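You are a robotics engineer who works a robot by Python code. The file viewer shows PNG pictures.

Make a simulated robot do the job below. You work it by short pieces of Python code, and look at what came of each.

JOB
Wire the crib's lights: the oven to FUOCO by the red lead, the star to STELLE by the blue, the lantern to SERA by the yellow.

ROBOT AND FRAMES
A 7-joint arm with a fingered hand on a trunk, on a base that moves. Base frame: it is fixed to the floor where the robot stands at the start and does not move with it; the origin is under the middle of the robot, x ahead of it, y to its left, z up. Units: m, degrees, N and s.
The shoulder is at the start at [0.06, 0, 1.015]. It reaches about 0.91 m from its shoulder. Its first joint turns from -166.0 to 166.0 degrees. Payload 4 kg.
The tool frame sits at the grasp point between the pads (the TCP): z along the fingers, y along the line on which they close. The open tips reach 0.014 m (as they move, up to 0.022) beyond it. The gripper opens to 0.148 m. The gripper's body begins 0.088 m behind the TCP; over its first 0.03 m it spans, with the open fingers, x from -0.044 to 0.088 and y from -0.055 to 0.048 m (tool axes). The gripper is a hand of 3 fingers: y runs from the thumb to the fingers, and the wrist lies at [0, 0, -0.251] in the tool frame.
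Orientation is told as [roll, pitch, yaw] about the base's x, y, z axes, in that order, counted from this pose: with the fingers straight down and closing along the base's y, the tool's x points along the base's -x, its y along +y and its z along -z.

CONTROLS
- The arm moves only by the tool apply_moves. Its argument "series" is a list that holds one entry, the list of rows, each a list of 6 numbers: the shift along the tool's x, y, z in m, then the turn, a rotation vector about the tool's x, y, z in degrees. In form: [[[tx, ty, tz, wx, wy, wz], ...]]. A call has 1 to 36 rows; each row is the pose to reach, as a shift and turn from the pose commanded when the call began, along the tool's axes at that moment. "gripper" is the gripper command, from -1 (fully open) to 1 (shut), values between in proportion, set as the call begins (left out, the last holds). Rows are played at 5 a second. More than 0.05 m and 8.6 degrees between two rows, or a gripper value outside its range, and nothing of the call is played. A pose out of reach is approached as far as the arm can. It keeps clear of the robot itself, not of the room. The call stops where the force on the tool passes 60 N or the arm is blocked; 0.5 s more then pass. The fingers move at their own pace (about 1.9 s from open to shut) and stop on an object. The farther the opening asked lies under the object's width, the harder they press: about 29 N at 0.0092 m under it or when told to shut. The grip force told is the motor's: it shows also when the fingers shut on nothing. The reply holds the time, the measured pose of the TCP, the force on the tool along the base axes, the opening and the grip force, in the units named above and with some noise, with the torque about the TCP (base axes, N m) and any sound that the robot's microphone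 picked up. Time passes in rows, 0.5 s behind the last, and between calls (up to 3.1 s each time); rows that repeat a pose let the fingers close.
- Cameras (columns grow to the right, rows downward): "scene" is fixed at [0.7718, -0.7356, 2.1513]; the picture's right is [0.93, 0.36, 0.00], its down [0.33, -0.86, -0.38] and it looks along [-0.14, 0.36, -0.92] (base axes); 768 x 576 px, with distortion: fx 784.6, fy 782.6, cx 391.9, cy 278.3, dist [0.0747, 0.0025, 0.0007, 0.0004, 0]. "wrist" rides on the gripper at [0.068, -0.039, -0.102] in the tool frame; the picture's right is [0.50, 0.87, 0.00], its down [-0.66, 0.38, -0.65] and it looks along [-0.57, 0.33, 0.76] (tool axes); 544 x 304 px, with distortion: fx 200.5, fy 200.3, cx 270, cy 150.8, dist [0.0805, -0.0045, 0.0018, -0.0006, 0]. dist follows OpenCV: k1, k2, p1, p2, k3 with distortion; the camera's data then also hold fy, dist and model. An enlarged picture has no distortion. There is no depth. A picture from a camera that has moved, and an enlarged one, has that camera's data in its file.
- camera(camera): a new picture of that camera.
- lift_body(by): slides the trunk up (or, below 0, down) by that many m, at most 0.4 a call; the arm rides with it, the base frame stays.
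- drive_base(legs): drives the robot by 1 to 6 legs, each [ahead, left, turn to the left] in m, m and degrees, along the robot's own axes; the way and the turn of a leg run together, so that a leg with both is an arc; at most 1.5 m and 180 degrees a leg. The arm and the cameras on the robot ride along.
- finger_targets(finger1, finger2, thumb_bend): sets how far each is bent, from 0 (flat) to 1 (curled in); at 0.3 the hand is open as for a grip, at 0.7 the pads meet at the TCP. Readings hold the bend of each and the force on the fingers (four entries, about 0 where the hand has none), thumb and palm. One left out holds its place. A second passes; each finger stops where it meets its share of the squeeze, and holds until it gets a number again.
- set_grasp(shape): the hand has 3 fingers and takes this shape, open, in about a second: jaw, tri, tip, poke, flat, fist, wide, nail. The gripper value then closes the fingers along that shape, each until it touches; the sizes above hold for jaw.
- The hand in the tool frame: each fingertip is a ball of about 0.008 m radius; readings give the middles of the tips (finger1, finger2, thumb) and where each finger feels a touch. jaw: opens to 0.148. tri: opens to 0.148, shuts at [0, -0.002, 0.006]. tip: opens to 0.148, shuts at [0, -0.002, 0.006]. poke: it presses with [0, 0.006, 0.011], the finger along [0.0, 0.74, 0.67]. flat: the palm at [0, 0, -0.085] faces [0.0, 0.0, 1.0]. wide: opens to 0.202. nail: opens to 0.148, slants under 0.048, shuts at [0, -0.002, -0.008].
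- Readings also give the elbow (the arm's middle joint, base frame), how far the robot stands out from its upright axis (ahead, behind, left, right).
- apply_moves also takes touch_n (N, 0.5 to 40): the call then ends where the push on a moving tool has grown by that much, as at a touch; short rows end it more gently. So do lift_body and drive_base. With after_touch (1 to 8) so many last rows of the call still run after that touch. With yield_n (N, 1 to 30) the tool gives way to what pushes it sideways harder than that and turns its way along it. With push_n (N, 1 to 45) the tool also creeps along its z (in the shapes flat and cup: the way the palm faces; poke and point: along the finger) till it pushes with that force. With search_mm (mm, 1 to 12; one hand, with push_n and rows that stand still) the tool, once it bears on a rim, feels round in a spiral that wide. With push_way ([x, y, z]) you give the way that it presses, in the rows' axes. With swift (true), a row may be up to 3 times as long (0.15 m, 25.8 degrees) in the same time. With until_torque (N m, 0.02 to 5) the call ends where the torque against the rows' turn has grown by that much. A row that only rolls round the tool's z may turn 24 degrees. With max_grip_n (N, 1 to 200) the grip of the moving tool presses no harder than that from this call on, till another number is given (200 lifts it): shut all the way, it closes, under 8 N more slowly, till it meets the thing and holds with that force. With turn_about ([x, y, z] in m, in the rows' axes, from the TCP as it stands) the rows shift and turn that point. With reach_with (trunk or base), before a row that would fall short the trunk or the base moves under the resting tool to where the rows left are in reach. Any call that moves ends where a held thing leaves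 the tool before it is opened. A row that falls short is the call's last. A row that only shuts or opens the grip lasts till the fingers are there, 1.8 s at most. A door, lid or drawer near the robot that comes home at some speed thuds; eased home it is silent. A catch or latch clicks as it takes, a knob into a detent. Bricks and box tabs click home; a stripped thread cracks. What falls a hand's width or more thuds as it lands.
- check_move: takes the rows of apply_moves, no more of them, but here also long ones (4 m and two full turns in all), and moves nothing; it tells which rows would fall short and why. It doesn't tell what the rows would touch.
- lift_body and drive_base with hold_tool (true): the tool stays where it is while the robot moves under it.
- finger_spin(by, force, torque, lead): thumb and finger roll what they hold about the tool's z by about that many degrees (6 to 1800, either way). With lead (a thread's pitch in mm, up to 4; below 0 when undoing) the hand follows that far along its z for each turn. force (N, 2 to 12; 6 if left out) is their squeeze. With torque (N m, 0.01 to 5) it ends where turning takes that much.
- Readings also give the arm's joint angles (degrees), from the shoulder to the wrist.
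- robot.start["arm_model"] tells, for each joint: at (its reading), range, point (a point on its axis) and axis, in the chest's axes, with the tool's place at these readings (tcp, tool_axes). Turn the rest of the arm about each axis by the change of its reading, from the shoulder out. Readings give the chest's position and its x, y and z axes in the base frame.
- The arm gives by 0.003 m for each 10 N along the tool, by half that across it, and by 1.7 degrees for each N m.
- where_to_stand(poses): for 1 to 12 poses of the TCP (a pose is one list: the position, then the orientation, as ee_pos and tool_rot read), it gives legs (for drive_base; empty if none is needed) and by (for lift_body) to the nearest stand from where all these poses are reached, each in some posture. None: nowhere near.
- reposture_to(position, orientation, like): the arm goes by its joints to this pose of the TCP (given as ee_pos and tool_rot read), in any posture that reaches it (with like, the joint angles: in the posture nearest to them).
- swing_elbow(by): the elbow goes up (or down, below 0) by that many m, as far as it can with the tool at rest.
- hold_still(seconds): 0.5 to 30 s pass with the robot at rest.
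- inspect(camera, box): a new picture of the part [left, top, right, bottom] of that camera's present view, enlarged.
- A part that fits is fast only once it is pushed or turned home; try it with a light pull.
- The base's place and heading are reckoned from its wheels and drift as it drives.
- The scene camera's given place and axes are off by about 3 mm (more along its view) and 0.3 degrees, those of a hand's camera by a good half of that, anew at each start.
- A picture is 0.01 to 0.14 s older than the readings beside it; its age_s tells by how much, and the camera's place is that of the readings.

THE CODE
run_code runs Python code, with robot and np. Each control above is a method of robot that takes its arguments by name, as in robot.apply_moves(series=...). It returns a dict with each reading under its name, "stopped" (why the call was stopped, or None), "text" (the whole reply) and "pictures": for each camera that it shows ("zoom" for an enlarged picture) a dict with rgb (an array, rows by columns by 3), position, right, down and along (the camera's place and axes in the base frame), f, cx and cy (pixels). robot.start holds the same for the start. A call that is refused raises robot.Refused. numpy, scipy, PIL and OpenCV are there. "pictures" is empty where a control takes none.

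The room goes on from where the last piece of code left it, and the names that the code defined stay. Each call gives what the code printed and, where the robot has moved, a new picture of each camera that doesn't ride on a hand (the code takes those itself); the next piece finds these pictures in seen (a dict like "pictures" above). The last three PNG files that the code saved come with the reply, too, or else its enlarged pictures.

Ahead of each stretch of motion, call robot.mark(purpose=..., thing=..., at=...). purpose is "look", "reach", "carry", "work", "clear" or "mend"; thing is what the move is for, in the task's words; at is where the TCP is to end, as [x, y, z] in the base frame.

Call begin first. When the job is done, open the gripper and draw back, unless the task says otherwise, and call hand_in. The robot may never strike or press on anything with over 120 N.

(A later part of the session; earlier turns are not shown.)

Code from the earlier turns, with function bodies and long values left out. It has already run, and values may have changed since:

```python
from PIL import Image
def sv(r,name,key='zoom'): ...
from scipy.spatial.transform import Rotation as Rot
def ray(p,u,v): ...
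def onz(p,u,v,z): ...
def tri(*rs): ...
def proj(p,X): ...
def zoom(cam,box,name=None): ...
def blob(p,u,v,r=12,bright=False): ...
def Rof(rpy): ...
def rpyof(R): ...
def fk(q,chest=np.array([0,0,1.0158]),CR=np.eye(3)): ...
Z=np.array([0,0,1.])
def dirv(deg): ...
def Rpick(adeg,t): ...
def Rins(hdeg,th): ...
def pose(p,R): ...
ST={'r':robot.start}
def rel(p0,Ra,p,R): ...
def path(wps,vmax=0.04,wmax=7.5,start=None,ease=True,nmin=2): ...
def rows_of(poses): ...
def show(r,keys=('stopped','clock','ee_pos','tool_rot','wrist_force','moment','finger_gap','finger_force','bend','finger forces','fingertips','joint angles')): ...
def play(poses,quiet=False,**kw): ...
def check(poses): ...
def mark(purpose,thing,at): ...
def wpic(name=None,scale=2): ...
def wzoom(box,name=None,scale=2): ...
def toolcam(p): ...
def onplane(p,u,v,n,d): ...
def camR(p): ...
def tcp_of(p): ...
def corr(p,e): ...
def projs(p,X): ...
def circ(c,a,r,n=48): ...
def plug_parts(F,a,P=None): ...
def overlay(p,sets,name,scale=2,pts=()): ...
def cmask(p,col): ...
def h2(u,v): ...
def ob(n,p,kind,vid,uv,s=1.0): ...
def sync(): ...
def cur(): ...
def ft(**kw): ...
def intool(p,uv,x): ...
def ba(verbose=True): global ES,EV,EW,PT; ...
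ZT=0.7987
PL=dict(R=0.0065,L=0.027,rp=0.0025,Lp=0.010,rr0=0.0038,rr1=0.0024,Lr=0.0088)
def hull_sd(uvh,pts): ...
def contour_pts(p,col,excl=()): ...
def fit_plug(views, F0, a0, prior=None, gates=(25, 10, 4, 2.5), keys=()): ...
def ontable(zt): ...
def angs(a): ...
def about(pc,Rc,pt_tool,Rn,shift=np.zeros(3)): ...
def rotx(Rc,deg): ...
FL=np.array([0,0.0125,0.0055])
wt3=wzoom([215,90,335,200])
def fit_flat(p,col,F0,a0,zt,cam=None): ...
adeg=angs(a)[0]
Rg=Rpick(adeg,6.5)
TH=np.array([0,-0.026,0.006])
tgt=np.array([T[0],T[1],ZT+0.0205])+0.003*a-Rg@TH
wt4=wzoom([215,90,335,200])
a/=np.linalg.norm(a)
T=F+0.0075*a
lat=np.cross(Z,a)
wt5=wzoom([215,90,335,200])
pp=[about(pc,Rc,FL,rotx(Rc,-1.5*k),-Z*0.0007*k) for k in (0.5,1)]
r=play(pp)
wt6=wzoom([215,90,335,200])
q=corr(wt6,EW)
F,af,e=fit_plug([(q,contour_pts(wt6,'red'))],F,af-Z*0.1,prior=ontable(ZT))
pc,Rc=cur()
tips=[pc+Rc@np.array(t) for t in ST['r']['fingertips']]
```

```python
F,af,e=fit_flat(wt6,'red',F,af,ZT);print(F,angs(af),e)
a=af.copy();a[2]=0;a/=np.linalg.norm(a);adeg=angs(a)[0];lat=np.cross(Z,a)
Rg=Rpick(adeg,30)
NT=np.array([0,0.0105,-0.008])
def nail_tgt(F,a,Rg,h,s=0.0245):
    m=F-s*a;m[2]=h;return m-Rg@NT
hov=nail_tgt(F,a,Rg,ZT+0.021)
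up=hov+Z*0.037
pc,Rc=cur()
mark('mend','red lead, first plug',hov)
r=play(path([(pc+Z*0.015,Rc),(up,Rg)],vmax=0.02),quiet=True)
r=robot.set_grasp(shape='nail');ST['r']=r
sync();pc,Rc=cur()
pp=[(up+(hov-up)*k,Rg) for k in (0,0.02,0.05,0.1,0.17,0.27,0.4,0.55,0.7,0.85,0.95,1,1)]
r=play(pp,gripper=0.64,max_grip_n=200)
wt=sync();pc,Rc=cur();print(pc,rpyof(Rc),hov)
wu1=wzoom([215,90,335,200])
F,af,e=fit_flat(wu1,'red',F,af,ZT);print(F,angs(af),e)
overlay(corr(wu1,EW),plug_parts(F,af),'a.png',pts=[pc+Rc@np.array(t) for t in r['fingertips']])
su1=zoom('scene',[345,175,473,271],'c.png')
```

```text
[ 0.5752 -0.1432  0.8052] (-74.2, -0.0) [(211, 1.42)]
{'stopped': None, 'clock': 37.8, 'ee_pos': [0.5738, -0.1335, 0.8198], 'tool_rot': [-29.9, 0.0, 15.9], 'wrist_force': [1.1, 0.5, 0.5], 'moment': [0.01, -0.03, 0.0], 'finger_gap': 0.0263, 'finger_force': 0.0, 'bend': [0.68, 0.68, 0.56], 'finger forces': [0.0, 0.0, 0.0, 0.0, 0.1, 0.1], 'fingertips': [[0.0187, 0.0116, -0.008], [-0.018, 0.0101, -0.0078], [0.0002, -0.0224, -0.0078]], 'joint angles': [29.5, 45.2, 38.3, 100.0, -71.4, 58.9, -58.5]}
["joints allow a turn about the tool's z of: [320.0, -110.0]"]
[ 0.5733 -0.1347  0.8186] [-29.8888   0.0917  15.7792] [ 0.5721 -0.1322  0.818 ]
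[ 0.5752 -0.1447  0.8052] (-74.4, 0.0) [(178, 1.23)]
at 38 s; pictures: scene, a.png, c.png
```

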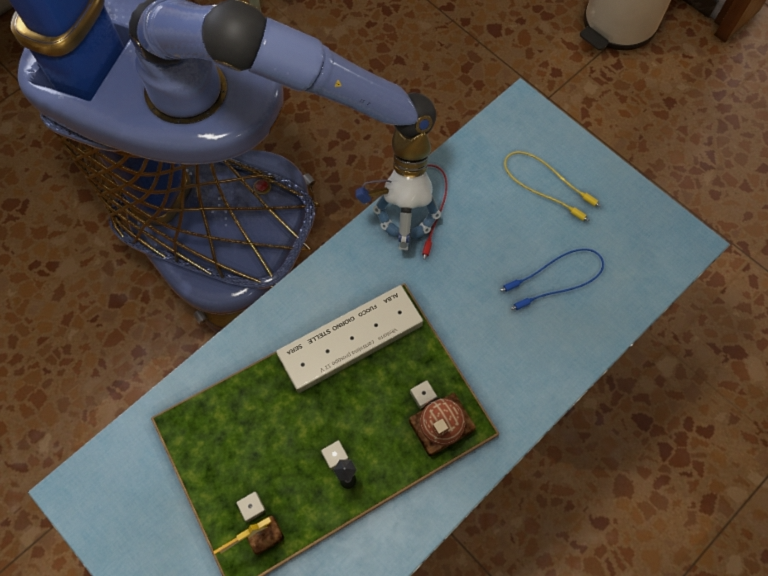

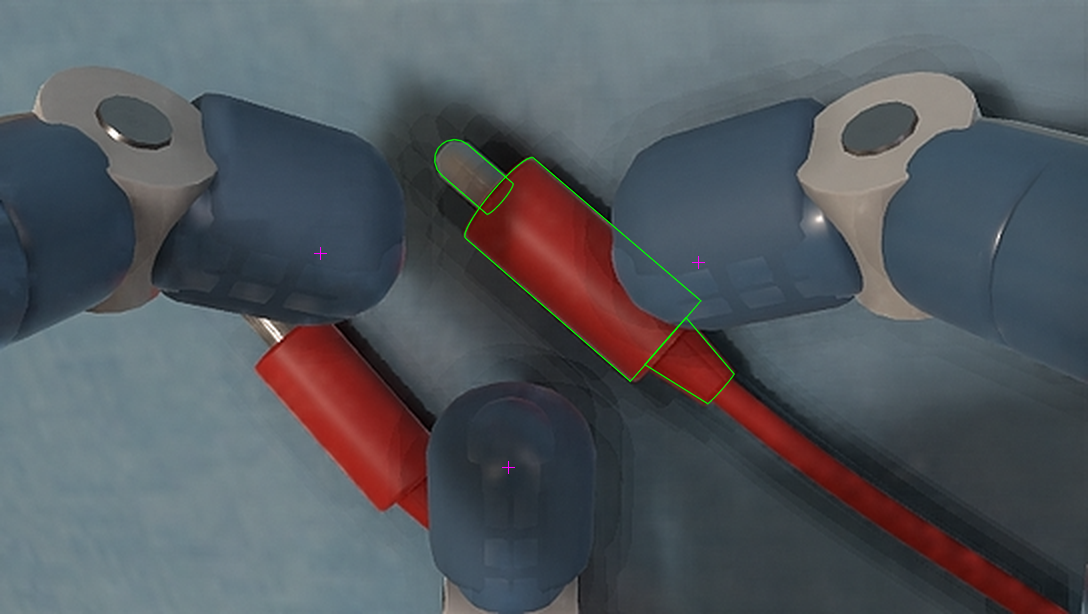

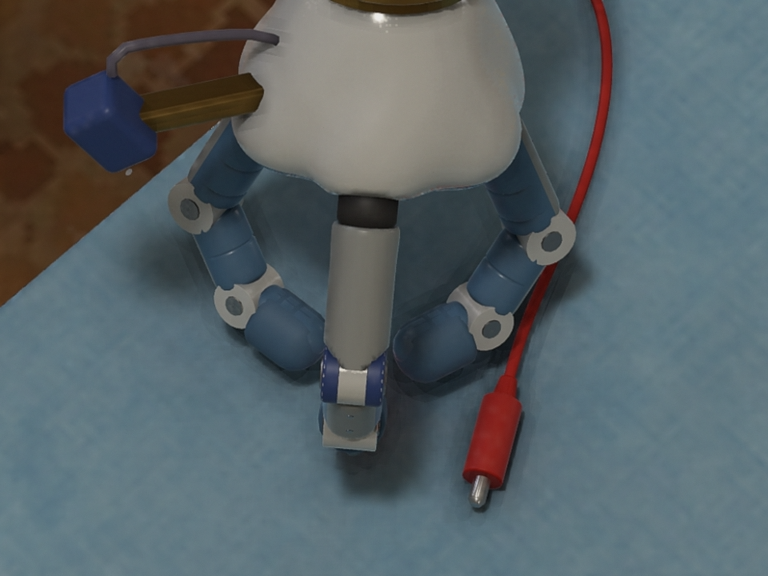

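```python
pc,Rc=cur()
a=af.copy();a[2]=0;a/=np.linalg.norm(a);lat=np.cross(Z,a)
tgt=nail_tgt(F,a,Rc,ZT+0.0104);d=tgt-pc;print(d,d@a,d@lat)
dh=np.array([d[0],d[1],0])
pp=[(pc+dh*k+Z*dz,Rc) for k,dz in ((0.6,-0.003),(1,-0.006),(1,-0.008),(1,-0.0095),(1,-0.011),(1,-0.0125),(1,-0.014),(1,-0.0155),(1,-0.017))]
mark('reach','red lead, first plug',tgt)
r=play(pp,touch_n=3.0)
wt=sync();pc,Rc=cur();print(pc,rpyof(Rc))
wu2=wzoom([215,90,335,200])
F,af,e=fit_flat(wu2,'red',F,af,ZT);print(F,angs(af),e)
tips=[pc+Rc@np.array(t) for t in r['fingertips']];print(tips)
print('fingers',((tips[0]+tips[1])/2-F)@a,((tips[0]+tips[1])/2-F)@lat)
overlay(corr(wu2,EW),plug_parts(F,af),'a.png',pts=tips)
```

```text
[-0.0012  0.001  -0.0112] -0.00129687219845372 -0.0008561589555432738
{'stopped': "stopped in row 9: the force on the tool changed by as much as was asked; the commanded pose now lies on the row's line, as far along as the tool got", 'clock': 40.3, 'ee_pos': [0.572, -0.1323, 0.8055], 'tool_rot': [-29.9, 0.0, 15.9], 'wrist_force': [-0.2, 0.1, 2.6], 'moment': [0.05, 0.03, -0.01], 'finger_gap': 0.0267, 'finger_force': 0.1, 'bend': [0.68, 0.68, 0.56], 'finger forces': [1.2, 1.3, 0.1, 0.0, 0.0, 0.1], 'fingertips': [[0.019, 0.0105, -0.0081], [-0.018, 0.0101, -0.0078], [-0.0002, -0.0208, -0.0073]], 'joint angles': [29.3, 46.8, 38.4, 100.4, -73.2, 58.7, -56.5]}
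['touch: [[0.0193, 0.0165, -0.0005], [-0.0186, 0.0159, -0.0011], -]', "joints allow a turn about the tool's z of: [320.0, -110.0]", "stopped in row 9: the force on the tool changed by as much as was asked; the commanded pose now lies on the row's line, as far along as the tool got"]
[ 0.5725 -0.1317  0.8054] [-29.909    0.1743  15.6832]
[ 0.5755 -0.144   0.8052] (-74.4, 0.0) [(220, 1.23)]
[array([ 0.5506, -0.1241,  0.8072]), array([ 0.5864, -0.1146,  0.8071]), array([ 0.5766, -0.1454,  0.8221])]
fingers -0.02558725288064237 -0.00011369612459291186
at 40 s; pictures: scene, a.png
```

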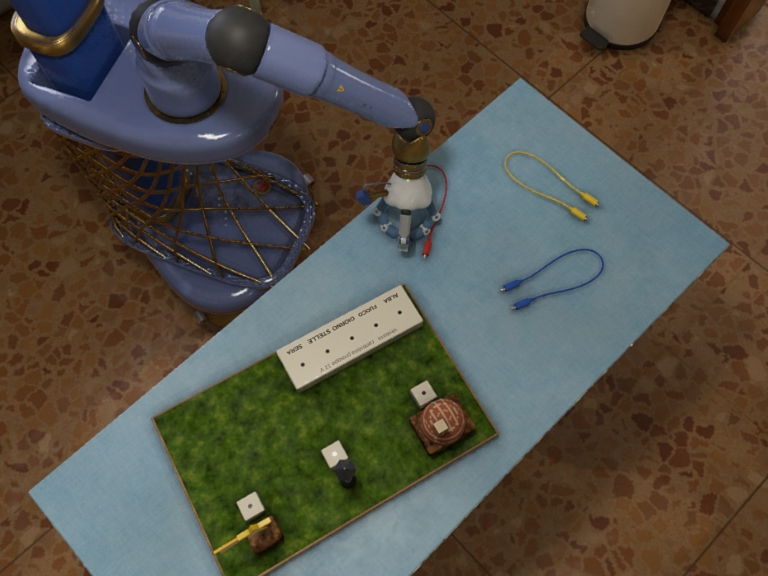

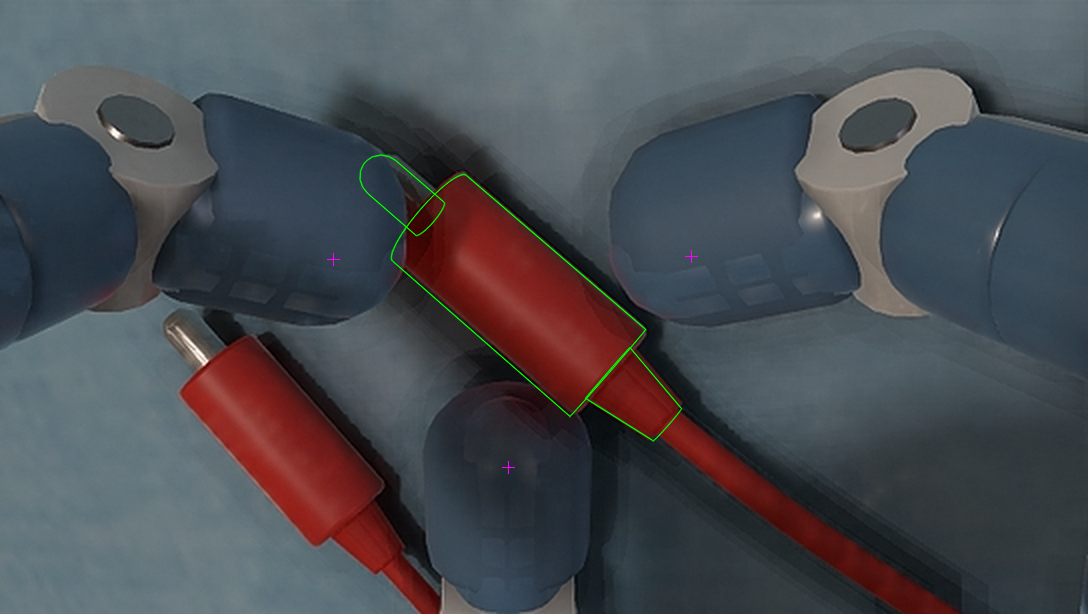

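```python
pc,Rc=cur()
pp=[(pc-Z*0.001+a*0.0005,Rc)]*4
r=play(pp,gripper=1.0,max_grip_n=6)
wt=sync();pc,Rc=cur();print(pc,rpyof(Rc))
wu3=wzoom([215,90,335,200],'a.png')
su3=zoom('scene',[345,175,473,271],'c.png')
tips=[pc+Rc@np.array(t) for t in r['fingertips']];print(tips)
```

```text
{'stopped': None, 'clock': 41.6, 'ee_pos': [0.5723, -0.1339, 0.8092], 'tool_rot': [-30.2, 0.0, 15.7], 'wrist_force': [-0.2, -1.8, 8.7], 'moment': [-0.02, -0.05, -0.01], 'finger_gap': 0.0118, 'finger_force': 0.0, 'bend': [0.72, 0.71, 0.62], 'finger forces': [0.2, 0.7, 0.1, 0.0, 9.3, 0.0], 'fingertips': [[0.0115, 0.0074, -0.0078], [-0.0141, 0.0076, -0.0072], [0.0001, -0.0121, -0.0071]], 'joint angles': [29.4, 46.6, 38.3, 100.4, -73.3, 58.8, -56.5]}
['mean force: [-0.01, -0.78, 6.36]', 'touch: [-, [-0.0071, 0.01, -0.002], [0.0001, -0.0059, -0.0009]]', "joints allow a turn about the tool's z of: [320.0, -110.0]"]
[ 0.5724 -0.1342  0.8086] [-30.2006  -0.0738  15.7083]
[array([ 0.5585, -0.1274,  0.8116]), array([ 0.5832, -0.1206,  0.811 ]), array([ 0.5741, -0.1409,  0.8208])]
at 42 s; pictures: scene, a.png, c.png
```

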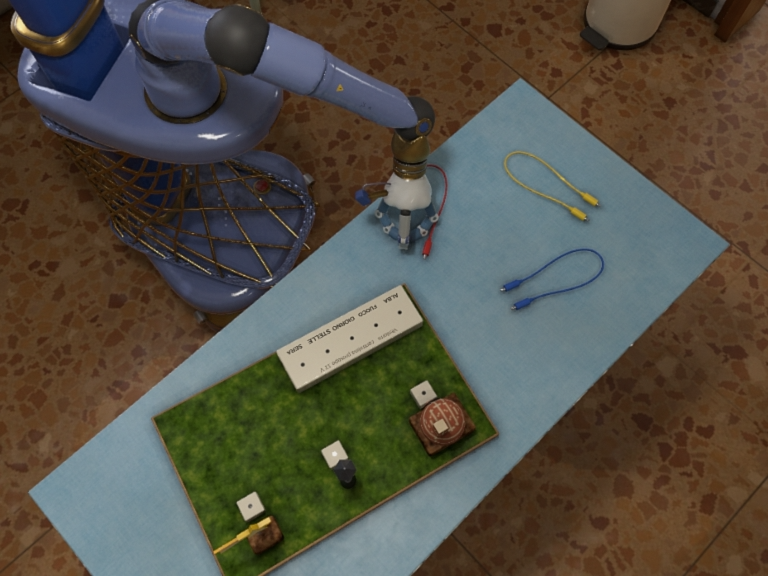

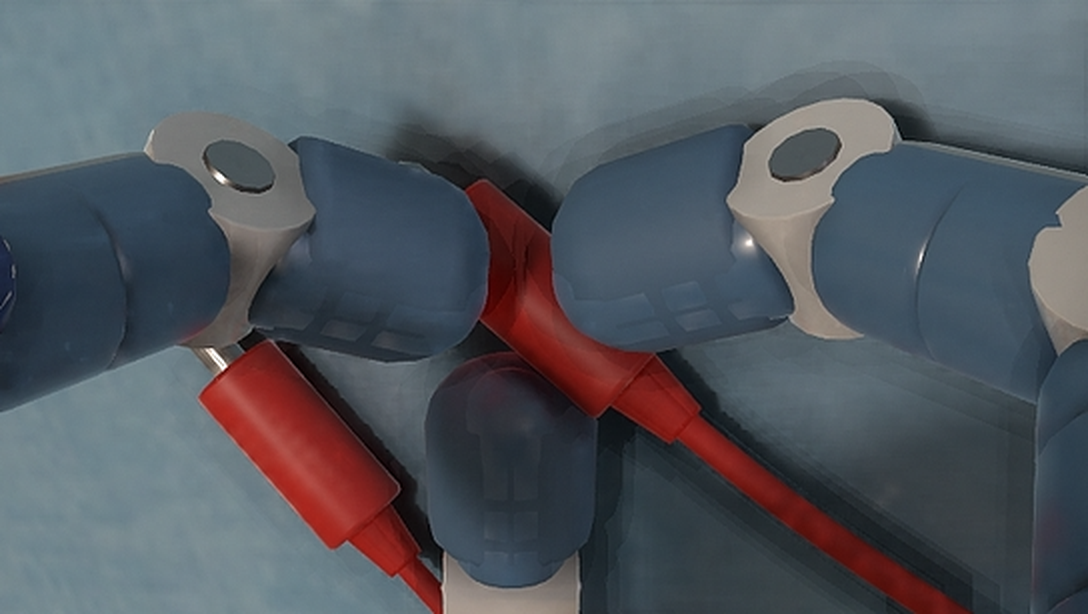

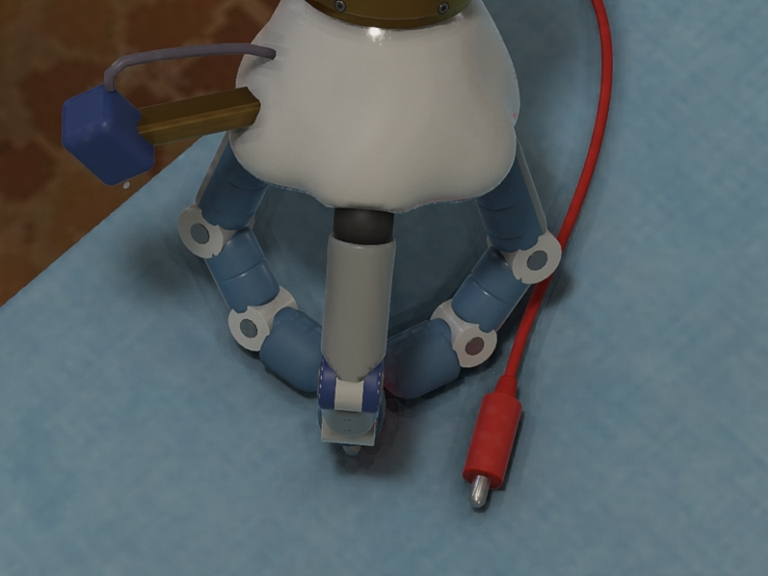

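```python
def hold(s=0.5):
    r=robot.hold_still(seconds=s);ST['r']=r;show(r);return r
r=hold()
wt=sync();pc,Rc=cur();print(pc,rpyof(Rc))
wu4=wzoom([215,90,335,200])
q=corr(wu4,EW);F,af,e=fit_plug([(q,contour_pts(wu4,'red'))],F,af,prior=ontable(ZT));print(F,angs(af),e)
tips=[pc+Rc@np.array(t) for t in r['fingertips']];print(tips)
overlay(q,plug_parts(F,af),'a.png',pts=tips)
```

```text
{'stopped': None, 'clock': 42.1, 'ee_pos': [0.5729, -0.1334, 0.8067], 'tool_rot': [-30.1, 0.0, 15.8], 'wrist_force': [-0.7, -1.3, 6.2], 'moment': [-0.03, -0.01, -0.01], 'finger_gap': 0.0124, 'finger_force': 5.5, 'bend': [0.72, 0.71, 0.61], 'finger forces': [2.7, 2.7, 0.1, 0.0, 6.7, 0.0], 'fingertips': [[0.0131, 0.0059, -0.008], [-0.0129, 0.0071, -0.0083], [-0.0002, -0.0115, -0.009]], 'joint angles': [29.4, 46.6, 38.3, 100.4, -73.3, 58.7, -56.5]}
['mean force: [-0.12, -2.0, 8.31]', 'touch: [[0.0061, 0.0079, -0.0014], [-0.0073, 0.0077, -0.0014], [0.0001, -0.0057, -0.001]]']
[ 0.5718 -0.1329  0.8067] [-30.2089  -0.0048  15.7461]
[ 0.574  -0.1434  0.8052] (-73.5, -0.0) [(127, 0.99)]
[array([ 0.5567, -0.1277,  0.8107]), array([ 0.5814, -0.1195,  0.8103]), array([ 0.5734, -0.1381,  0.8203])]
at 42 s; pictures: scene, a.png
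```

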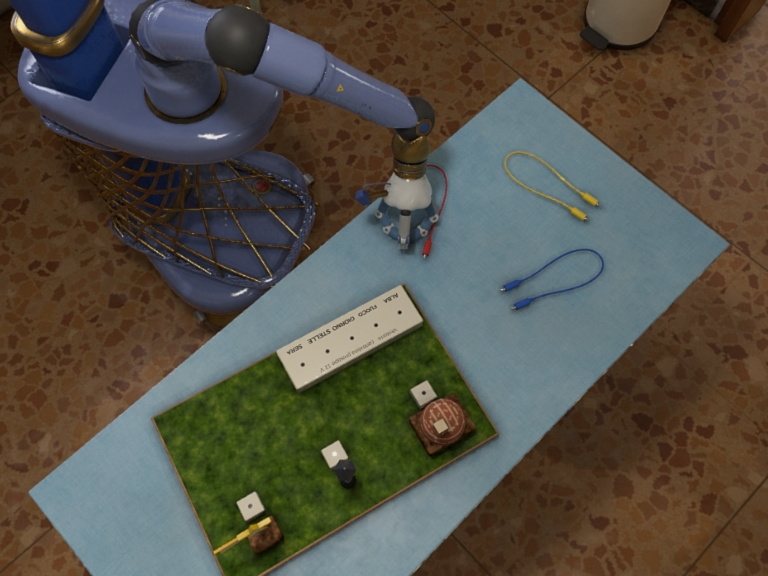

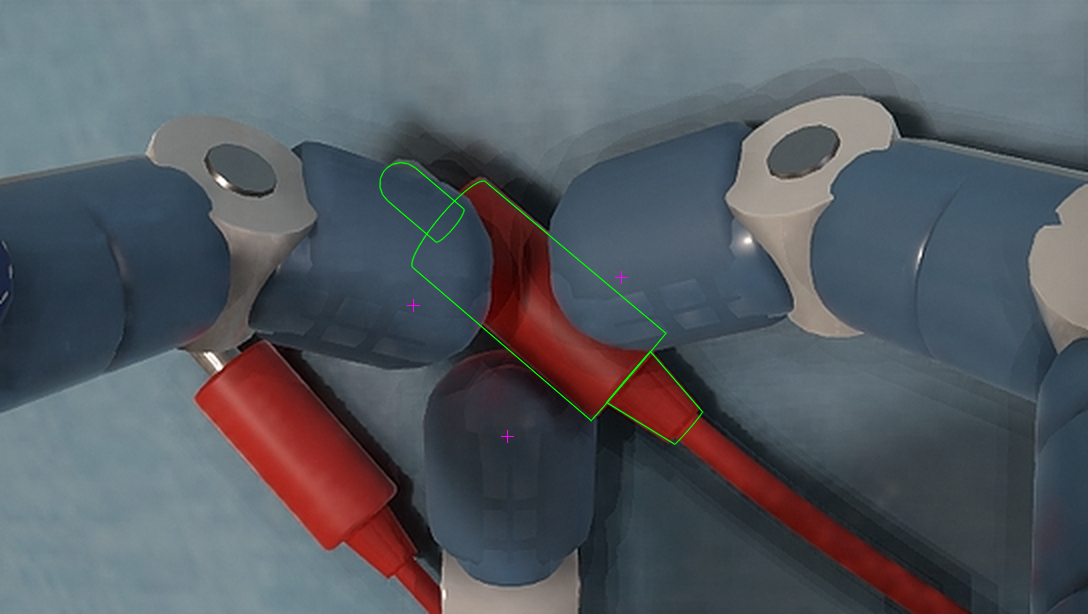

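```python
pc,Rc=cur()
pp=[about(pc,Rc,np.array([0,-0.0057,-0.001]),rotx(Rc,3*k),-Z*0.0005*k) for k in (0.4,0.8,1,1,1)]
print(rpyof(pp[-1][1]))
r=play(pp,gripper=0.81)
def state(box=[215,90,335,200],name='a.png',prior='table',col='red'):
    global F,af
    sync();pc,Rc=cur();r=ST['r'];print('tcp',pc,rpyof(Rc))
    w=wzoom(box);q=corr(w,EW)
    F,af,e=fit_plug([(q,contour_pts(w,col))],F,af,prior=ontable(ZT) if prior=='table' else prior);print('F',F,angs(af),e,'tool',Rc.T@(F-pc),Rc.T@af)
    tips=[pc+Rc@np.array(t) for t in r['fingertips']];print('tips',tips)
    if r.get('touch'):
        try: print('touch',[None if t is None else pc+Rc@np.array(t) for t in r['touch']])
        except Exception as ex: print(r['touch'])
    overlay(q,plug_parts(F,af),name,pts=tips);return w
wu5=state()
```

```text
[-33.2089  -0.0048  15.7461]
{'stopped': None, 'clock': 44.0, 'ee_pos': [0.5734, -0.1319, 0.8069], 'tool_rot': [-32.8, -0.4, 15.8], 'wrist_force': [-0.1, 0.7, 4.2], 'moment': [-0.03, 0.0, 0.02], 'finger_gap': 0.0136, 'finger_force': 0.1, 'bend': [0.71, 0.71, 0.61], 'finger forces': [0.1, 0.1, 0.1, 0.0, 3.5, 0.0], 'fingertips': [[0.0137, 0.0074, -0.0086], [-0.0136, 0.0076, -0.0076], [0.0001, -0.0108, -0.0109]], 'joint angles': [27.3, 46.6, 36.8, 101.4, -76.0, 59.2, -52.9]}
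['mean force: [-0.69, 0.79, 4.08]', 'touch: [-, -, [-0.0006, -0.0048, -0.0039]]', "joints allow a turn about the tool's z of: [320.0, -120.0]"]
tcp [ 0.5718 -0.1327  0.8065] [-32.8573  -0.3132  15.8129]
F [ 0.5739 -0.1448  0.8062] (-75.7, -2.2) [(136, 1.01)] tool [ 0.0012 -0.0101  0.0069] [ 0.0264 -0.8597  0.5102]
tips [array([ 0.5556, -0.1259,  0.8096]), array([ 0.582 , -0.1189,  0.8088]), array([ 0.5725, -0.1358,  0.8215])]
touch [None, None, array([ 0.5728, -0.1344,  0.8124])]
at 44 s; pictures: scene, a.png
```

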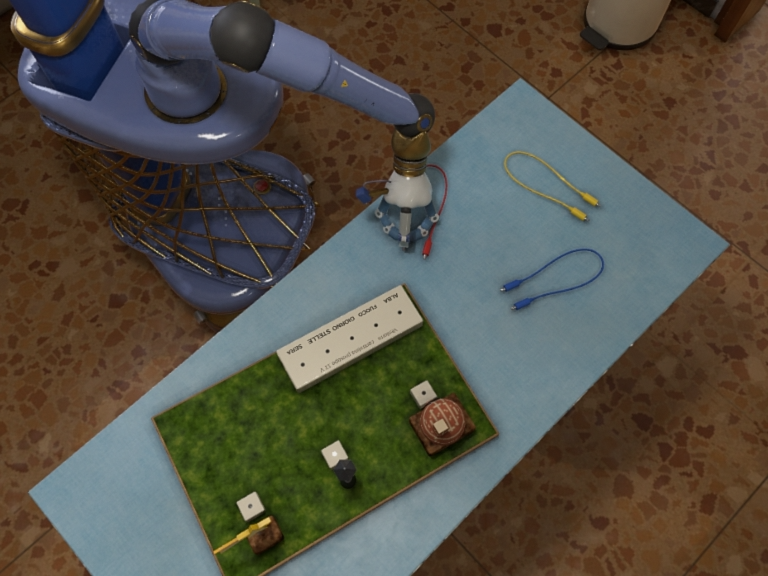

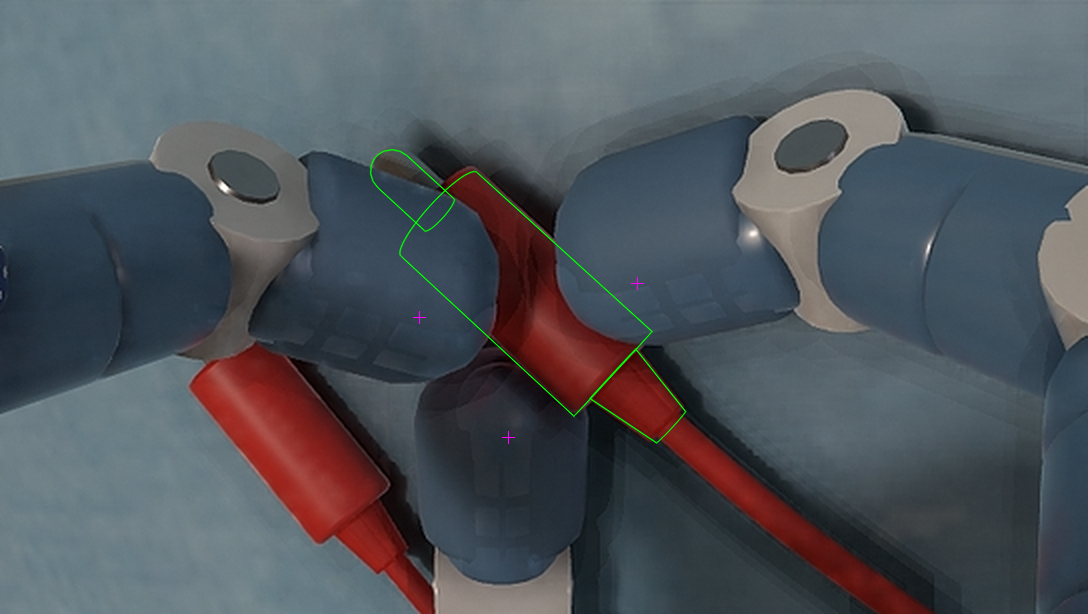

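```python
pc,Rc=cur()
DL=np.array([0,0.019,-0.0133])
pp=[about(pc,Rc,DL,rotx(Rc,k),Z*dz) for k,dz in ((0,-0.002),(0,-0.002),(3,-0.002),(8,-0.001),(14,0.0005),(19,0.002),(20,0.003))]
mark('carry','red lead, first plug',pp[-1][0])
r=play(pp,gripper=0.89,max_grip_n=10)
wu6=state()
```

```text
{'stopped': None, 'clock': 45.9, 'ee_pos': [0.5707, -0.1316, 0.8166], 'tool_rot': [-52.8, -0.2, 15.9], 'wrist_force': [0.2, 0.4, 0.1], 'moment': [-0.03, -0.04, 0.02], 'finger_gap': 0.0116, 'finger_force': 10.4, 'bend': [0.72, 0.72, 0.9], 'finger forces': [7.3, 7.3, 0.1, 0.0, 2.4, 0.0], 'fingertips': [[0.0123, 0.005, -0.0095], [-0.0122, 0.0048, -0.009], [-0.0001, -0.0087, -0.0119]], 'joint angles': [13.6, 48.9, 27.6, 104.2, -88.8, 70.9, -35.5]}
['touch: [[0.0058, 0.0066, -0.0023], [-0.0059, 0.0058, -0.003], [0.0005, -0.003, -0.0053]]', "joints allow a turn about the tool's z of: [200.0, -130.0]"]
tcp [ 0.5714 -0.1324  0.8157] [-52.7929  -0.1394  15.8927]
F [ 0.5673 -0.1449  0.8081] (-96.9, -6.2) [(64, 1.33)] tool [ 0.0074 -0.0006  0.0133] [ 0.3851 -0.6413  0.6637]
tips [array([ 0.5567, -0.1256,  0.8174]), array([ 0.5804, -0.1194,  0.8173]), array([ 0.5703, -0.1283,  0.8298])]
touch [array([ 0.5643, -0.1284,  0.8118]), array([ 0.5755, -0.1251,  0.8129]), array([ 0.5703, -0.1302,  0.8213])]
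at 46 s; pictures: scene, a.png
```

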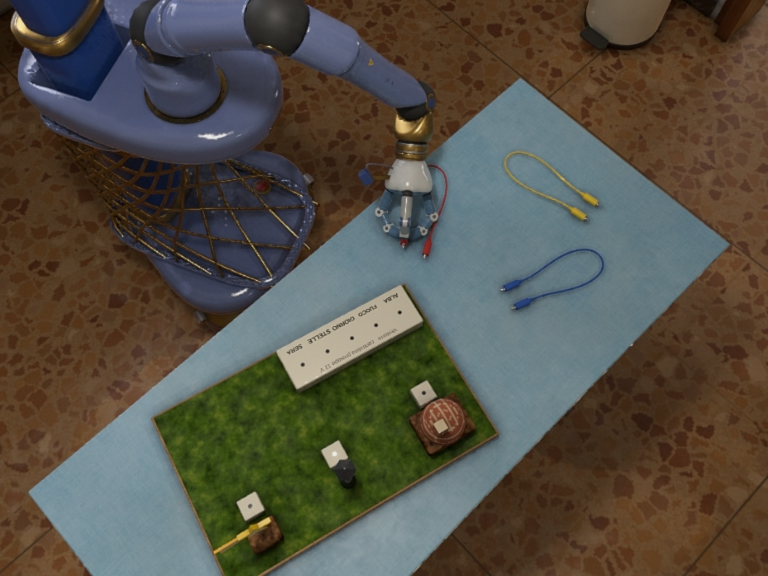

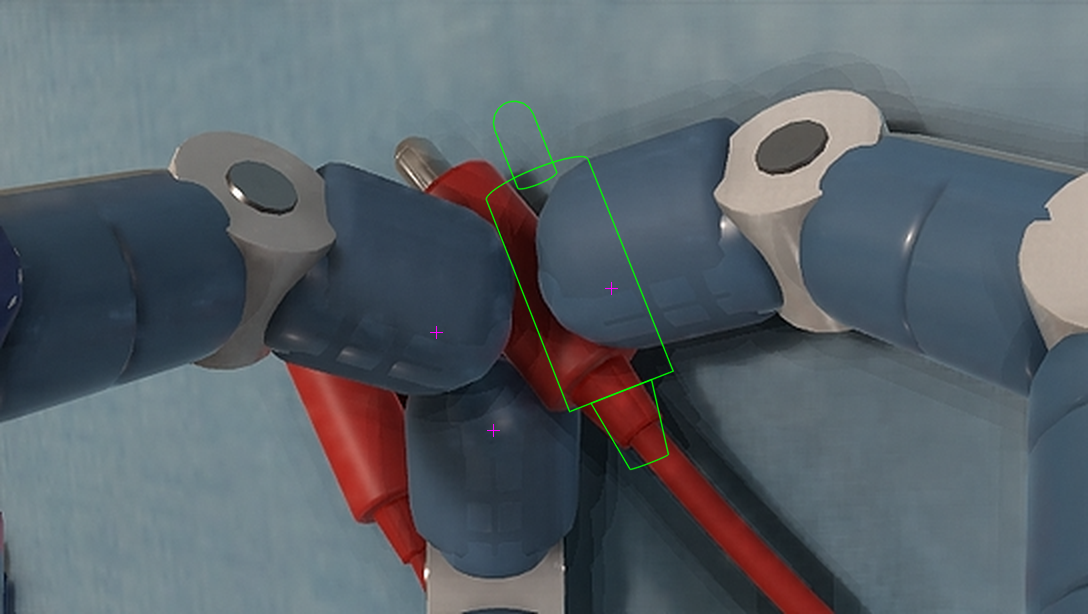

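```python
def inhand(w,Tuv,Euv,col='red',x0=0.0,name='a.png',xs=0.0002,excl=()):
    q=corr(toolcam(w),EW)
    T=onplane(q,*Tuv,[1,0,0],x0);E=onplane(q,*Euv,[1,0,0],x0);a_=(T-E)/np.linalg.norm(T-E)
    print('keys',T,E,np.linalg.norm(T-E),'theta',np.degrees(np.arctan2(-a_[1],a_[2])))
    Ft,at,e=fit_plug([(q,contour_pts(w,col,excl))],T-0.0075*a_,a_,prior=lambda F,a:[((F-0.018*a)[0]-x0)/xs],gates=(5,3,2),keys=[(q,'T',Tuv,0.4),(q,'E',Euv,0.7)])
    print('fit',Ft,at,e,'theta',np.degrees(np.arctan2(-at[1],at[2])),'side',np.degrees(np.arcsin(at[0])))
    overlay(q,plug_parts(Ft,at),name);return Ft,at
Ft,at=inhand(wu6,h2(413,156),h2(640,435))
for t in ST['r']['touch']:
    v=np.array(t)-Ft;print('s',-v@at,'radial',v-at*(v@at))
su6=zoom('scene',[345,175,473,271],'c.png')
pc,Rc=cur();print(pc+Rc@Ft,angs(Rc@at))
```

```text
keys [ 0.     -0.0137  0.0184] [ 0.      0.0164 -0.0145] 0.04462129395127746 theta 42.49964692228357
fit [ 0.001  -0.0089  0.0109] [ 0.0313 -0.726   0.687 ] [(121, 1.04)] theta 46.58268011843978 side 1.793429628043457
s 0.02013520104491637 radial [0.0055 0.0009 0.0007]
s 0.020401436295975527 radial [-0.0062 -0.0001  0.0001]
s 0.015392275046898767 radial [ 0.     -0.0053 -0.0056]
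[ 0.5743 -0.1462  0.8162] (-75.9, -9.4)
at 46 s; pictures: a.png, c.png
```

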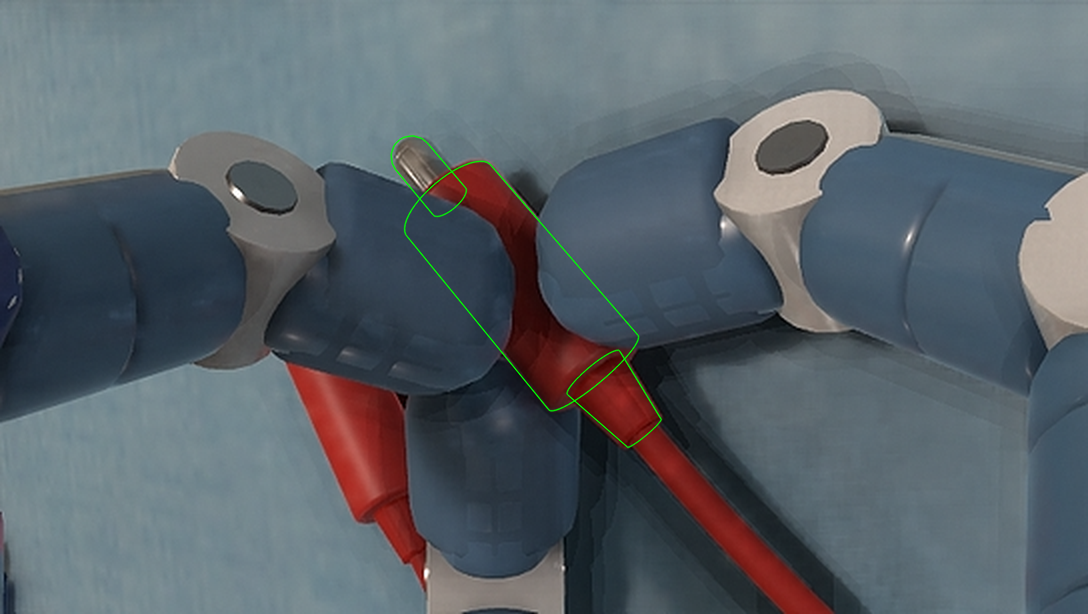

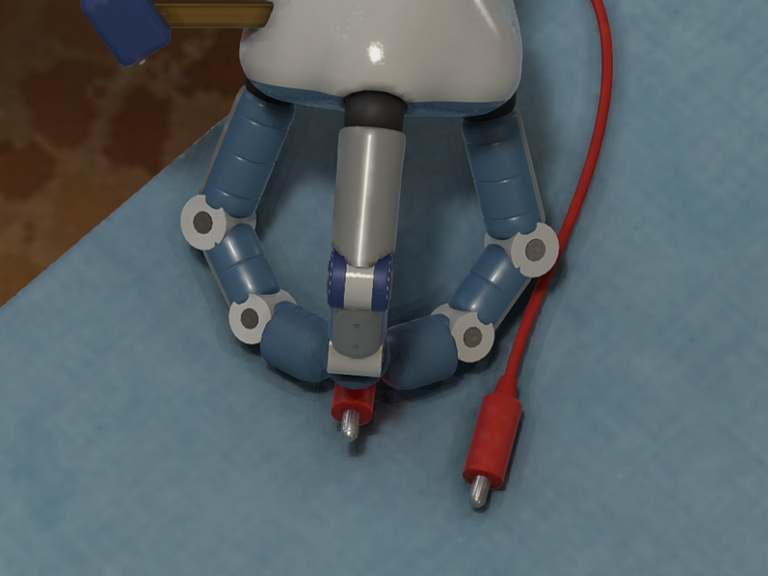

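```python
pc,Rc=cur()
pp=[(pc+Z*dz,Rc) for dz in (0.006,0.016,0.026,0.032)]
mark('carry','red lead, first plug',pp[-1][0])
r=play(pp)
sync()
wv1=wzoom([215,90,335,200],'b.png')
if min(r['finger forces'][:2])>2:
    mark('work','red lead, first plug: swing it in line with the fingers',pp[-1][0])
    r=ft(thumb_bend=0.68)
    sync()
    wv2=wzoom([215,70,335,200],'a.png')
    sv2=zoom('scene',[345,175,473,271],'c.png')
```

```text
{'stopped': None, 'clock': 47.2, 'ee_pos': [0.5712, -0.1315, 0.8499], 'tool_rot': [-52.8, -0.2, 16.0], 'wrist_force': [-0.5, 0.2, -0.1], 'moment': [-0.02, 0.0, 0.05], 'finger_gap': 0.0105, 'finger_force': 7.9, 'bend': [0.72, 0.72, 0.62], 'finger forces': [7.6, 7.7, 0.1, 0.1, 0.4, 0.0], 'fingertips': [[0.0123, 0.0063, -0.0088], [-0.0122, 0.0048, -0.009], [-0.0008, -0.0087, -0.0104]], 'joint angles': [15.1, 44.9, 29.7, 104.7, -86.4, 71.8, -39.3]}
['touch: [[0.0064, 0.0076, -0.0031], [-0.0056, 0.0065, -0.003], [-0.0001, -0.0039, -0.004]]', "joints allow a turn about the tool's z of: [210.0, -130.0]"]
{'stopped': None, 'clock': 48.1, 'ee_pos': [0.5711, -0.1315, 0.8498], 'tool_rot': [-52.8, -0.2, 15.9], 'wrist_force': [-0.5, 0.7, 0.3], 'moment': [-0.02, -0.05, 0.01], 'finger_gap': 0.0039, 'finger_force': 7.0, 'bend': [0.71, 0.72, 0.68], 'finger forces': [5.9, 5.2, 0.0, 0.0, 3.0, 0.0], 'fingertips': [[0.0126, 0.0073, -0.008], [-0.0124, 0.0064, -0.0083], [0.0002, -0.0044, -0.002]], 'joint angles': [15.1, 44.9, 29.7, 104.7, -86.4, 71.8, -39.3]}
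['mean force: [0.04, 0.01, -0.24]', 'touch: [[0.0073, 0.0096, -0.0016], [-0.0058, 0.009, -0.0032], [0.0008, 0.0005, -0.0014]]']
at 48 s; pictures: scene, b.png, a.png, c.png
```

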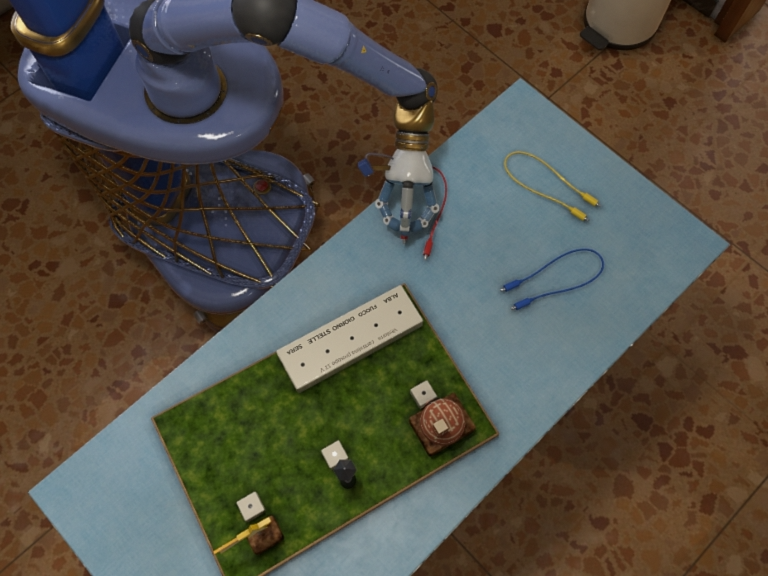

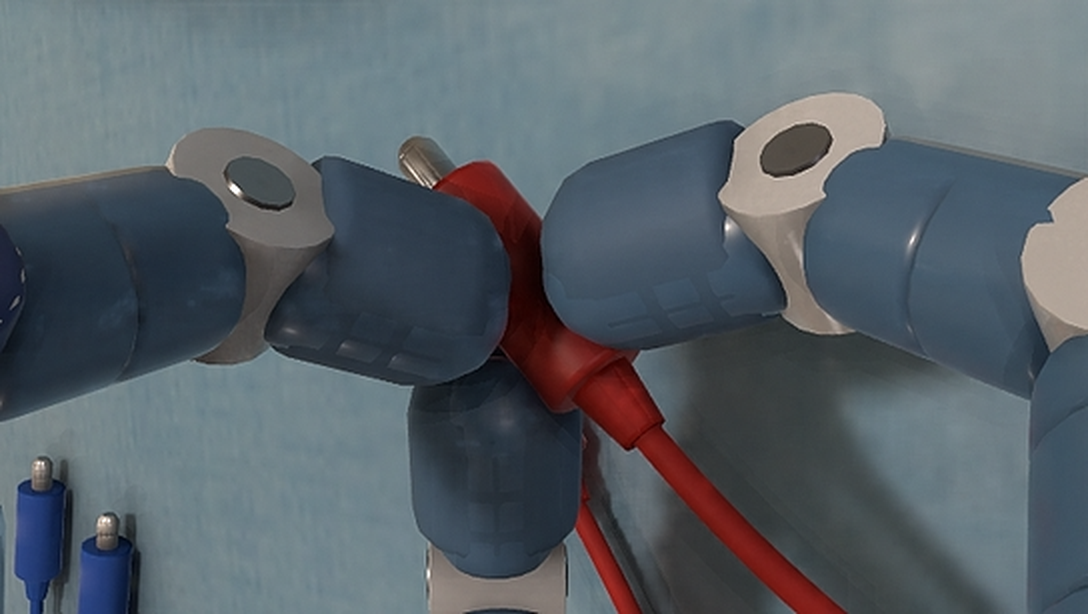

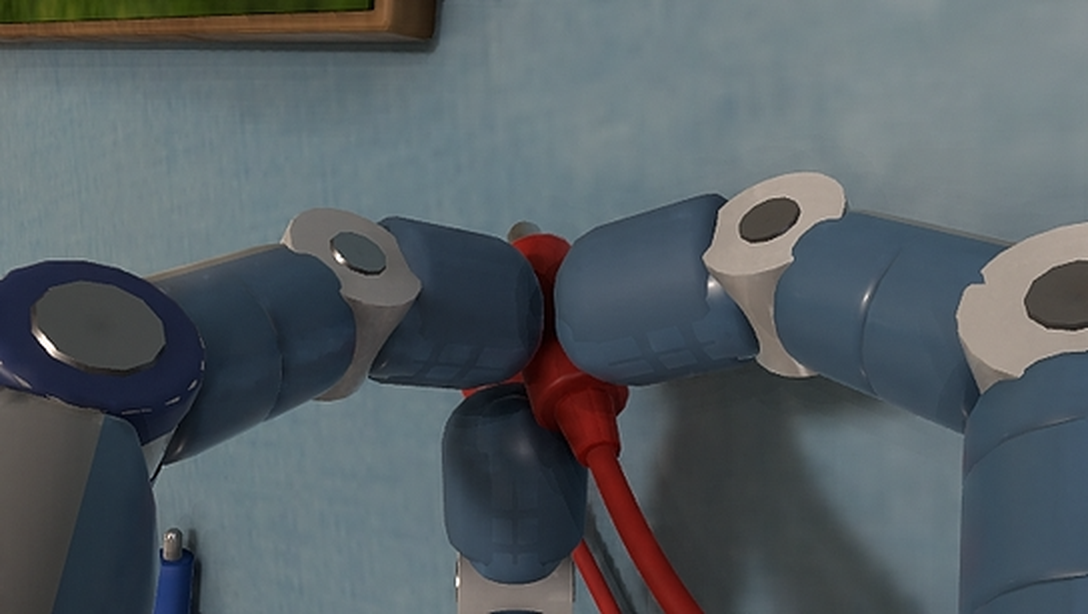

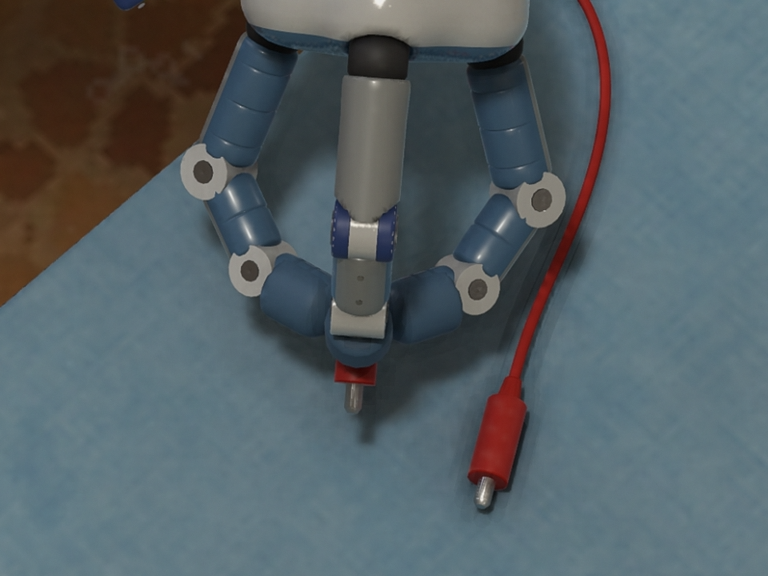

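```python
Ft,at=inhand(wv2,h2(524,237),h2(603,452),name='b.png')
for t in ST['r']['touch']:
    v=np.array(t)-Ft;print('s',-v@at,'radial',v-at*(v@at))
pc,Rc=cur();print(pc+Rc@Ft,angs(Rc@at))
wv3=wzoom([250,120,300,170],'a.png')
overlay(corr(sv2,ES),plug_parts(pc+Rc@Ft,Rc@at),'c.png',scale=1)
```

```text
keys [0.     0.0015 0.0273] [ 0.      0.013  -0.0144] 0.04328346482784342 theta 15.38233837263882
fit [0.0002 0.0033 0.0196] [ 0.0087 -0.2569  0.9664] [(83, 0.91)] theta 14.886763573326684 side 0.5002949865758592
s 0.02206286206402456 radial [0.0073 0.0006 0.0001]
s 0.02356934505919208 radial [-0.0058 -0.0003 -0.    ]
s 0.0195885506430931 radial [ 0.0008 -0.0078 -0.0021]
[ 0.5753 -0.144   0.8335] (-74.6, 22.3)
at 48 s; pictures: b.png, a.png, c.png
```

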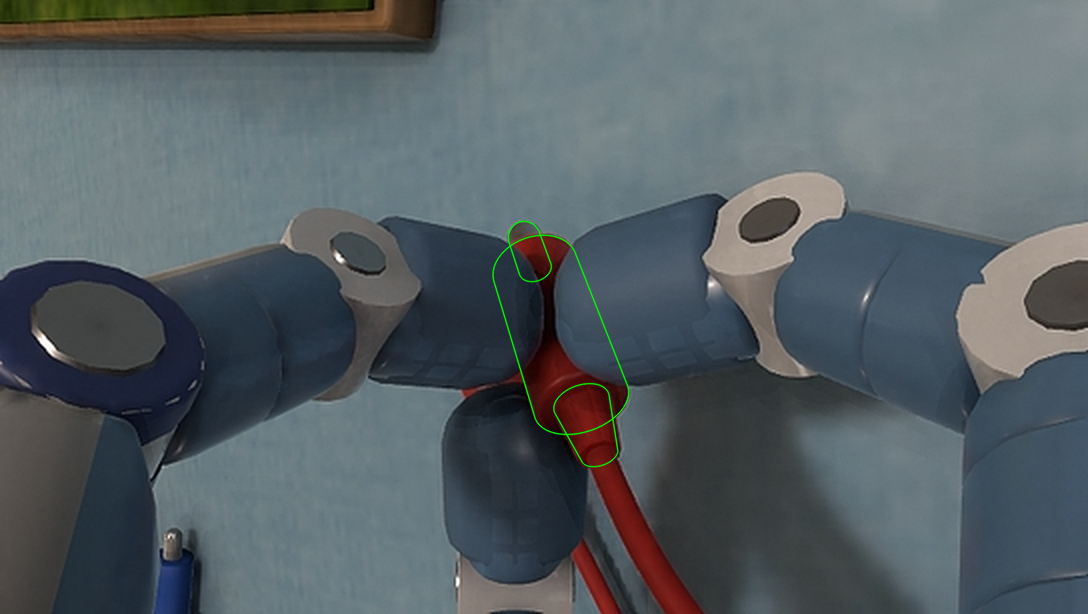

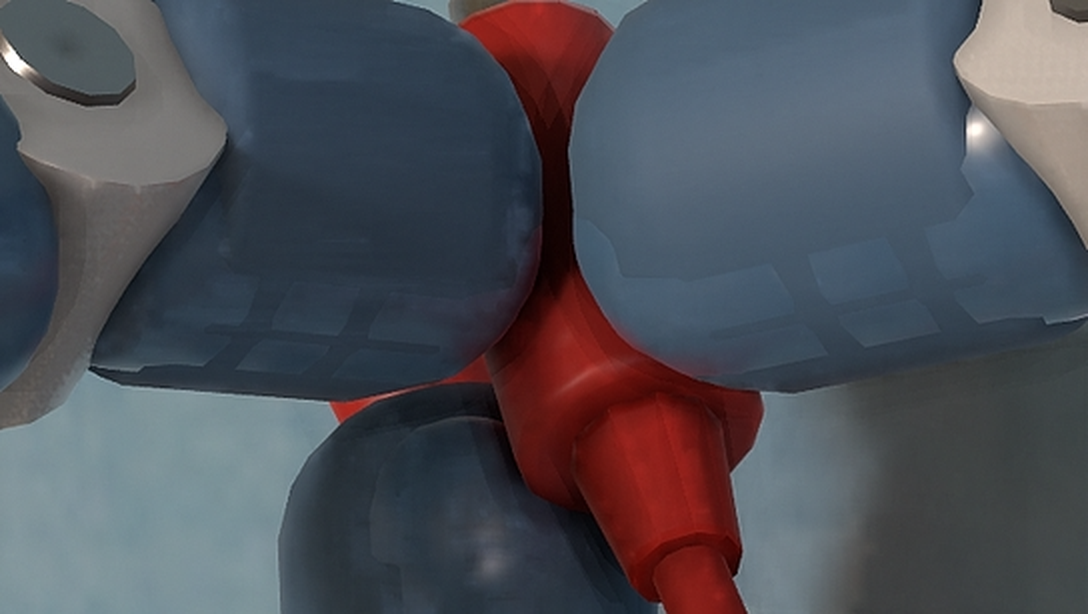

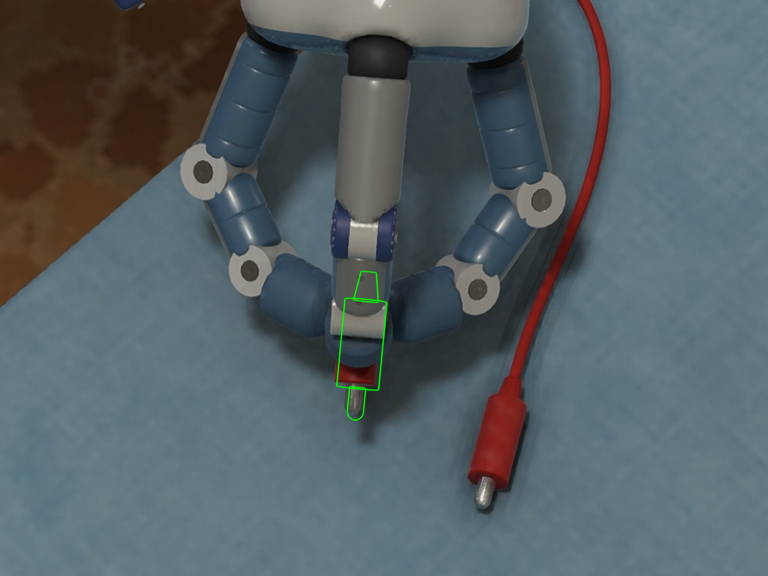

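```python
def Rup(h,at):
    v=np.cross(at,Z);s=np.linalg.norm(v)
    Q=Rot.from_rotvec(v/s*np.arctan2(s,at[2])).as_matrix() if s>1e-9 else np.eye(3)
    return Rpick(h,0)@Q
def over(H,Ft,at,R,gap):
    tip=Ft+0.010*at;return H+Z*gap-R@tip
H=PT['FUOCO'].copy()
Ri=Rup(-150,at);print(Ri@at,rpyof(Ri))
hov=over(H,Ft,at,Ri,0.014)
pc,Rc=cur()
m1=(np.array([0.575,-0.19,0.895]),Rpick(-98,29));m2=(np.array([hov[0]-0.002,hov[1]+0.03,0.908]),Rpick(-135,-4))
pp=path([m1,m2,(hov,Ri)],vmax=0.03,wmax=7)
print(len(pp),hov);check(pp)
mark('carry','red lead, first plug to FUOCO',hov)
r=play(pp)
ww=sync();print(cur()[0],rpyof(cur()[1]))
Image.fromarray(ww['rgb']).resize((1088,608),Image.LANCZOS).save('b.png')
wx1=wzoom([235,95,315,185],'a.png')
sx1=zoom('scene',[315,270,443,366],'c.png')
```

```text
[ 0.  0. -1.] [ 14.8868  -0.5003 -60.0654]
17 [ 0.5823 -0.3265  0.8867]
every row is in reach
fingertips at the last pose, as now bent (base frame): [[0.58, -0.313, 0.897], [0.593, -0.336, 0.897], [0.578, -0.33, 0.888]]
{'stopped': None, 'clock': 52.0, 'ee_pos': [0.5818, -0.3256, 0.8874], 'tool_rot': [15.0, -0.9, -60.2], 'wrist_force': [-0.5, -0.6, 0.4], 'moment': [0.0, -0.03, -0.05], 'finger_gap': 0.0028, 'finger_force': 5.1, 'bend': [0.72, 0.72, 0.68], 'finger forces': [4.7, 4.6, 0.1, 0.0, 0.8, 0.1], 'fingertips': [[0.0127, 0.006, -0.0088], [-0.012, 0.0078, -0.0075], [0.0003, -0.0054, -0.0039]], 'joint angles': [59.1, 53.8, 43.4, 65.0, -23.4, 63.5, -52.9]}
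['touch: [[0.007, 0.0074, -0.0017], [-0.0057, 0.008, -0.0028], [0.0008, 0.0025, -0.0007]]', "joints allow a turn about the tool's z of: [250.0, -130.0]"]
[ 0.5812 -0.3269  0.8868] [ 14.9704  -0.7044 -60.0827]
at 52 s; pictures: scene, b.png, a.png, c.png
```

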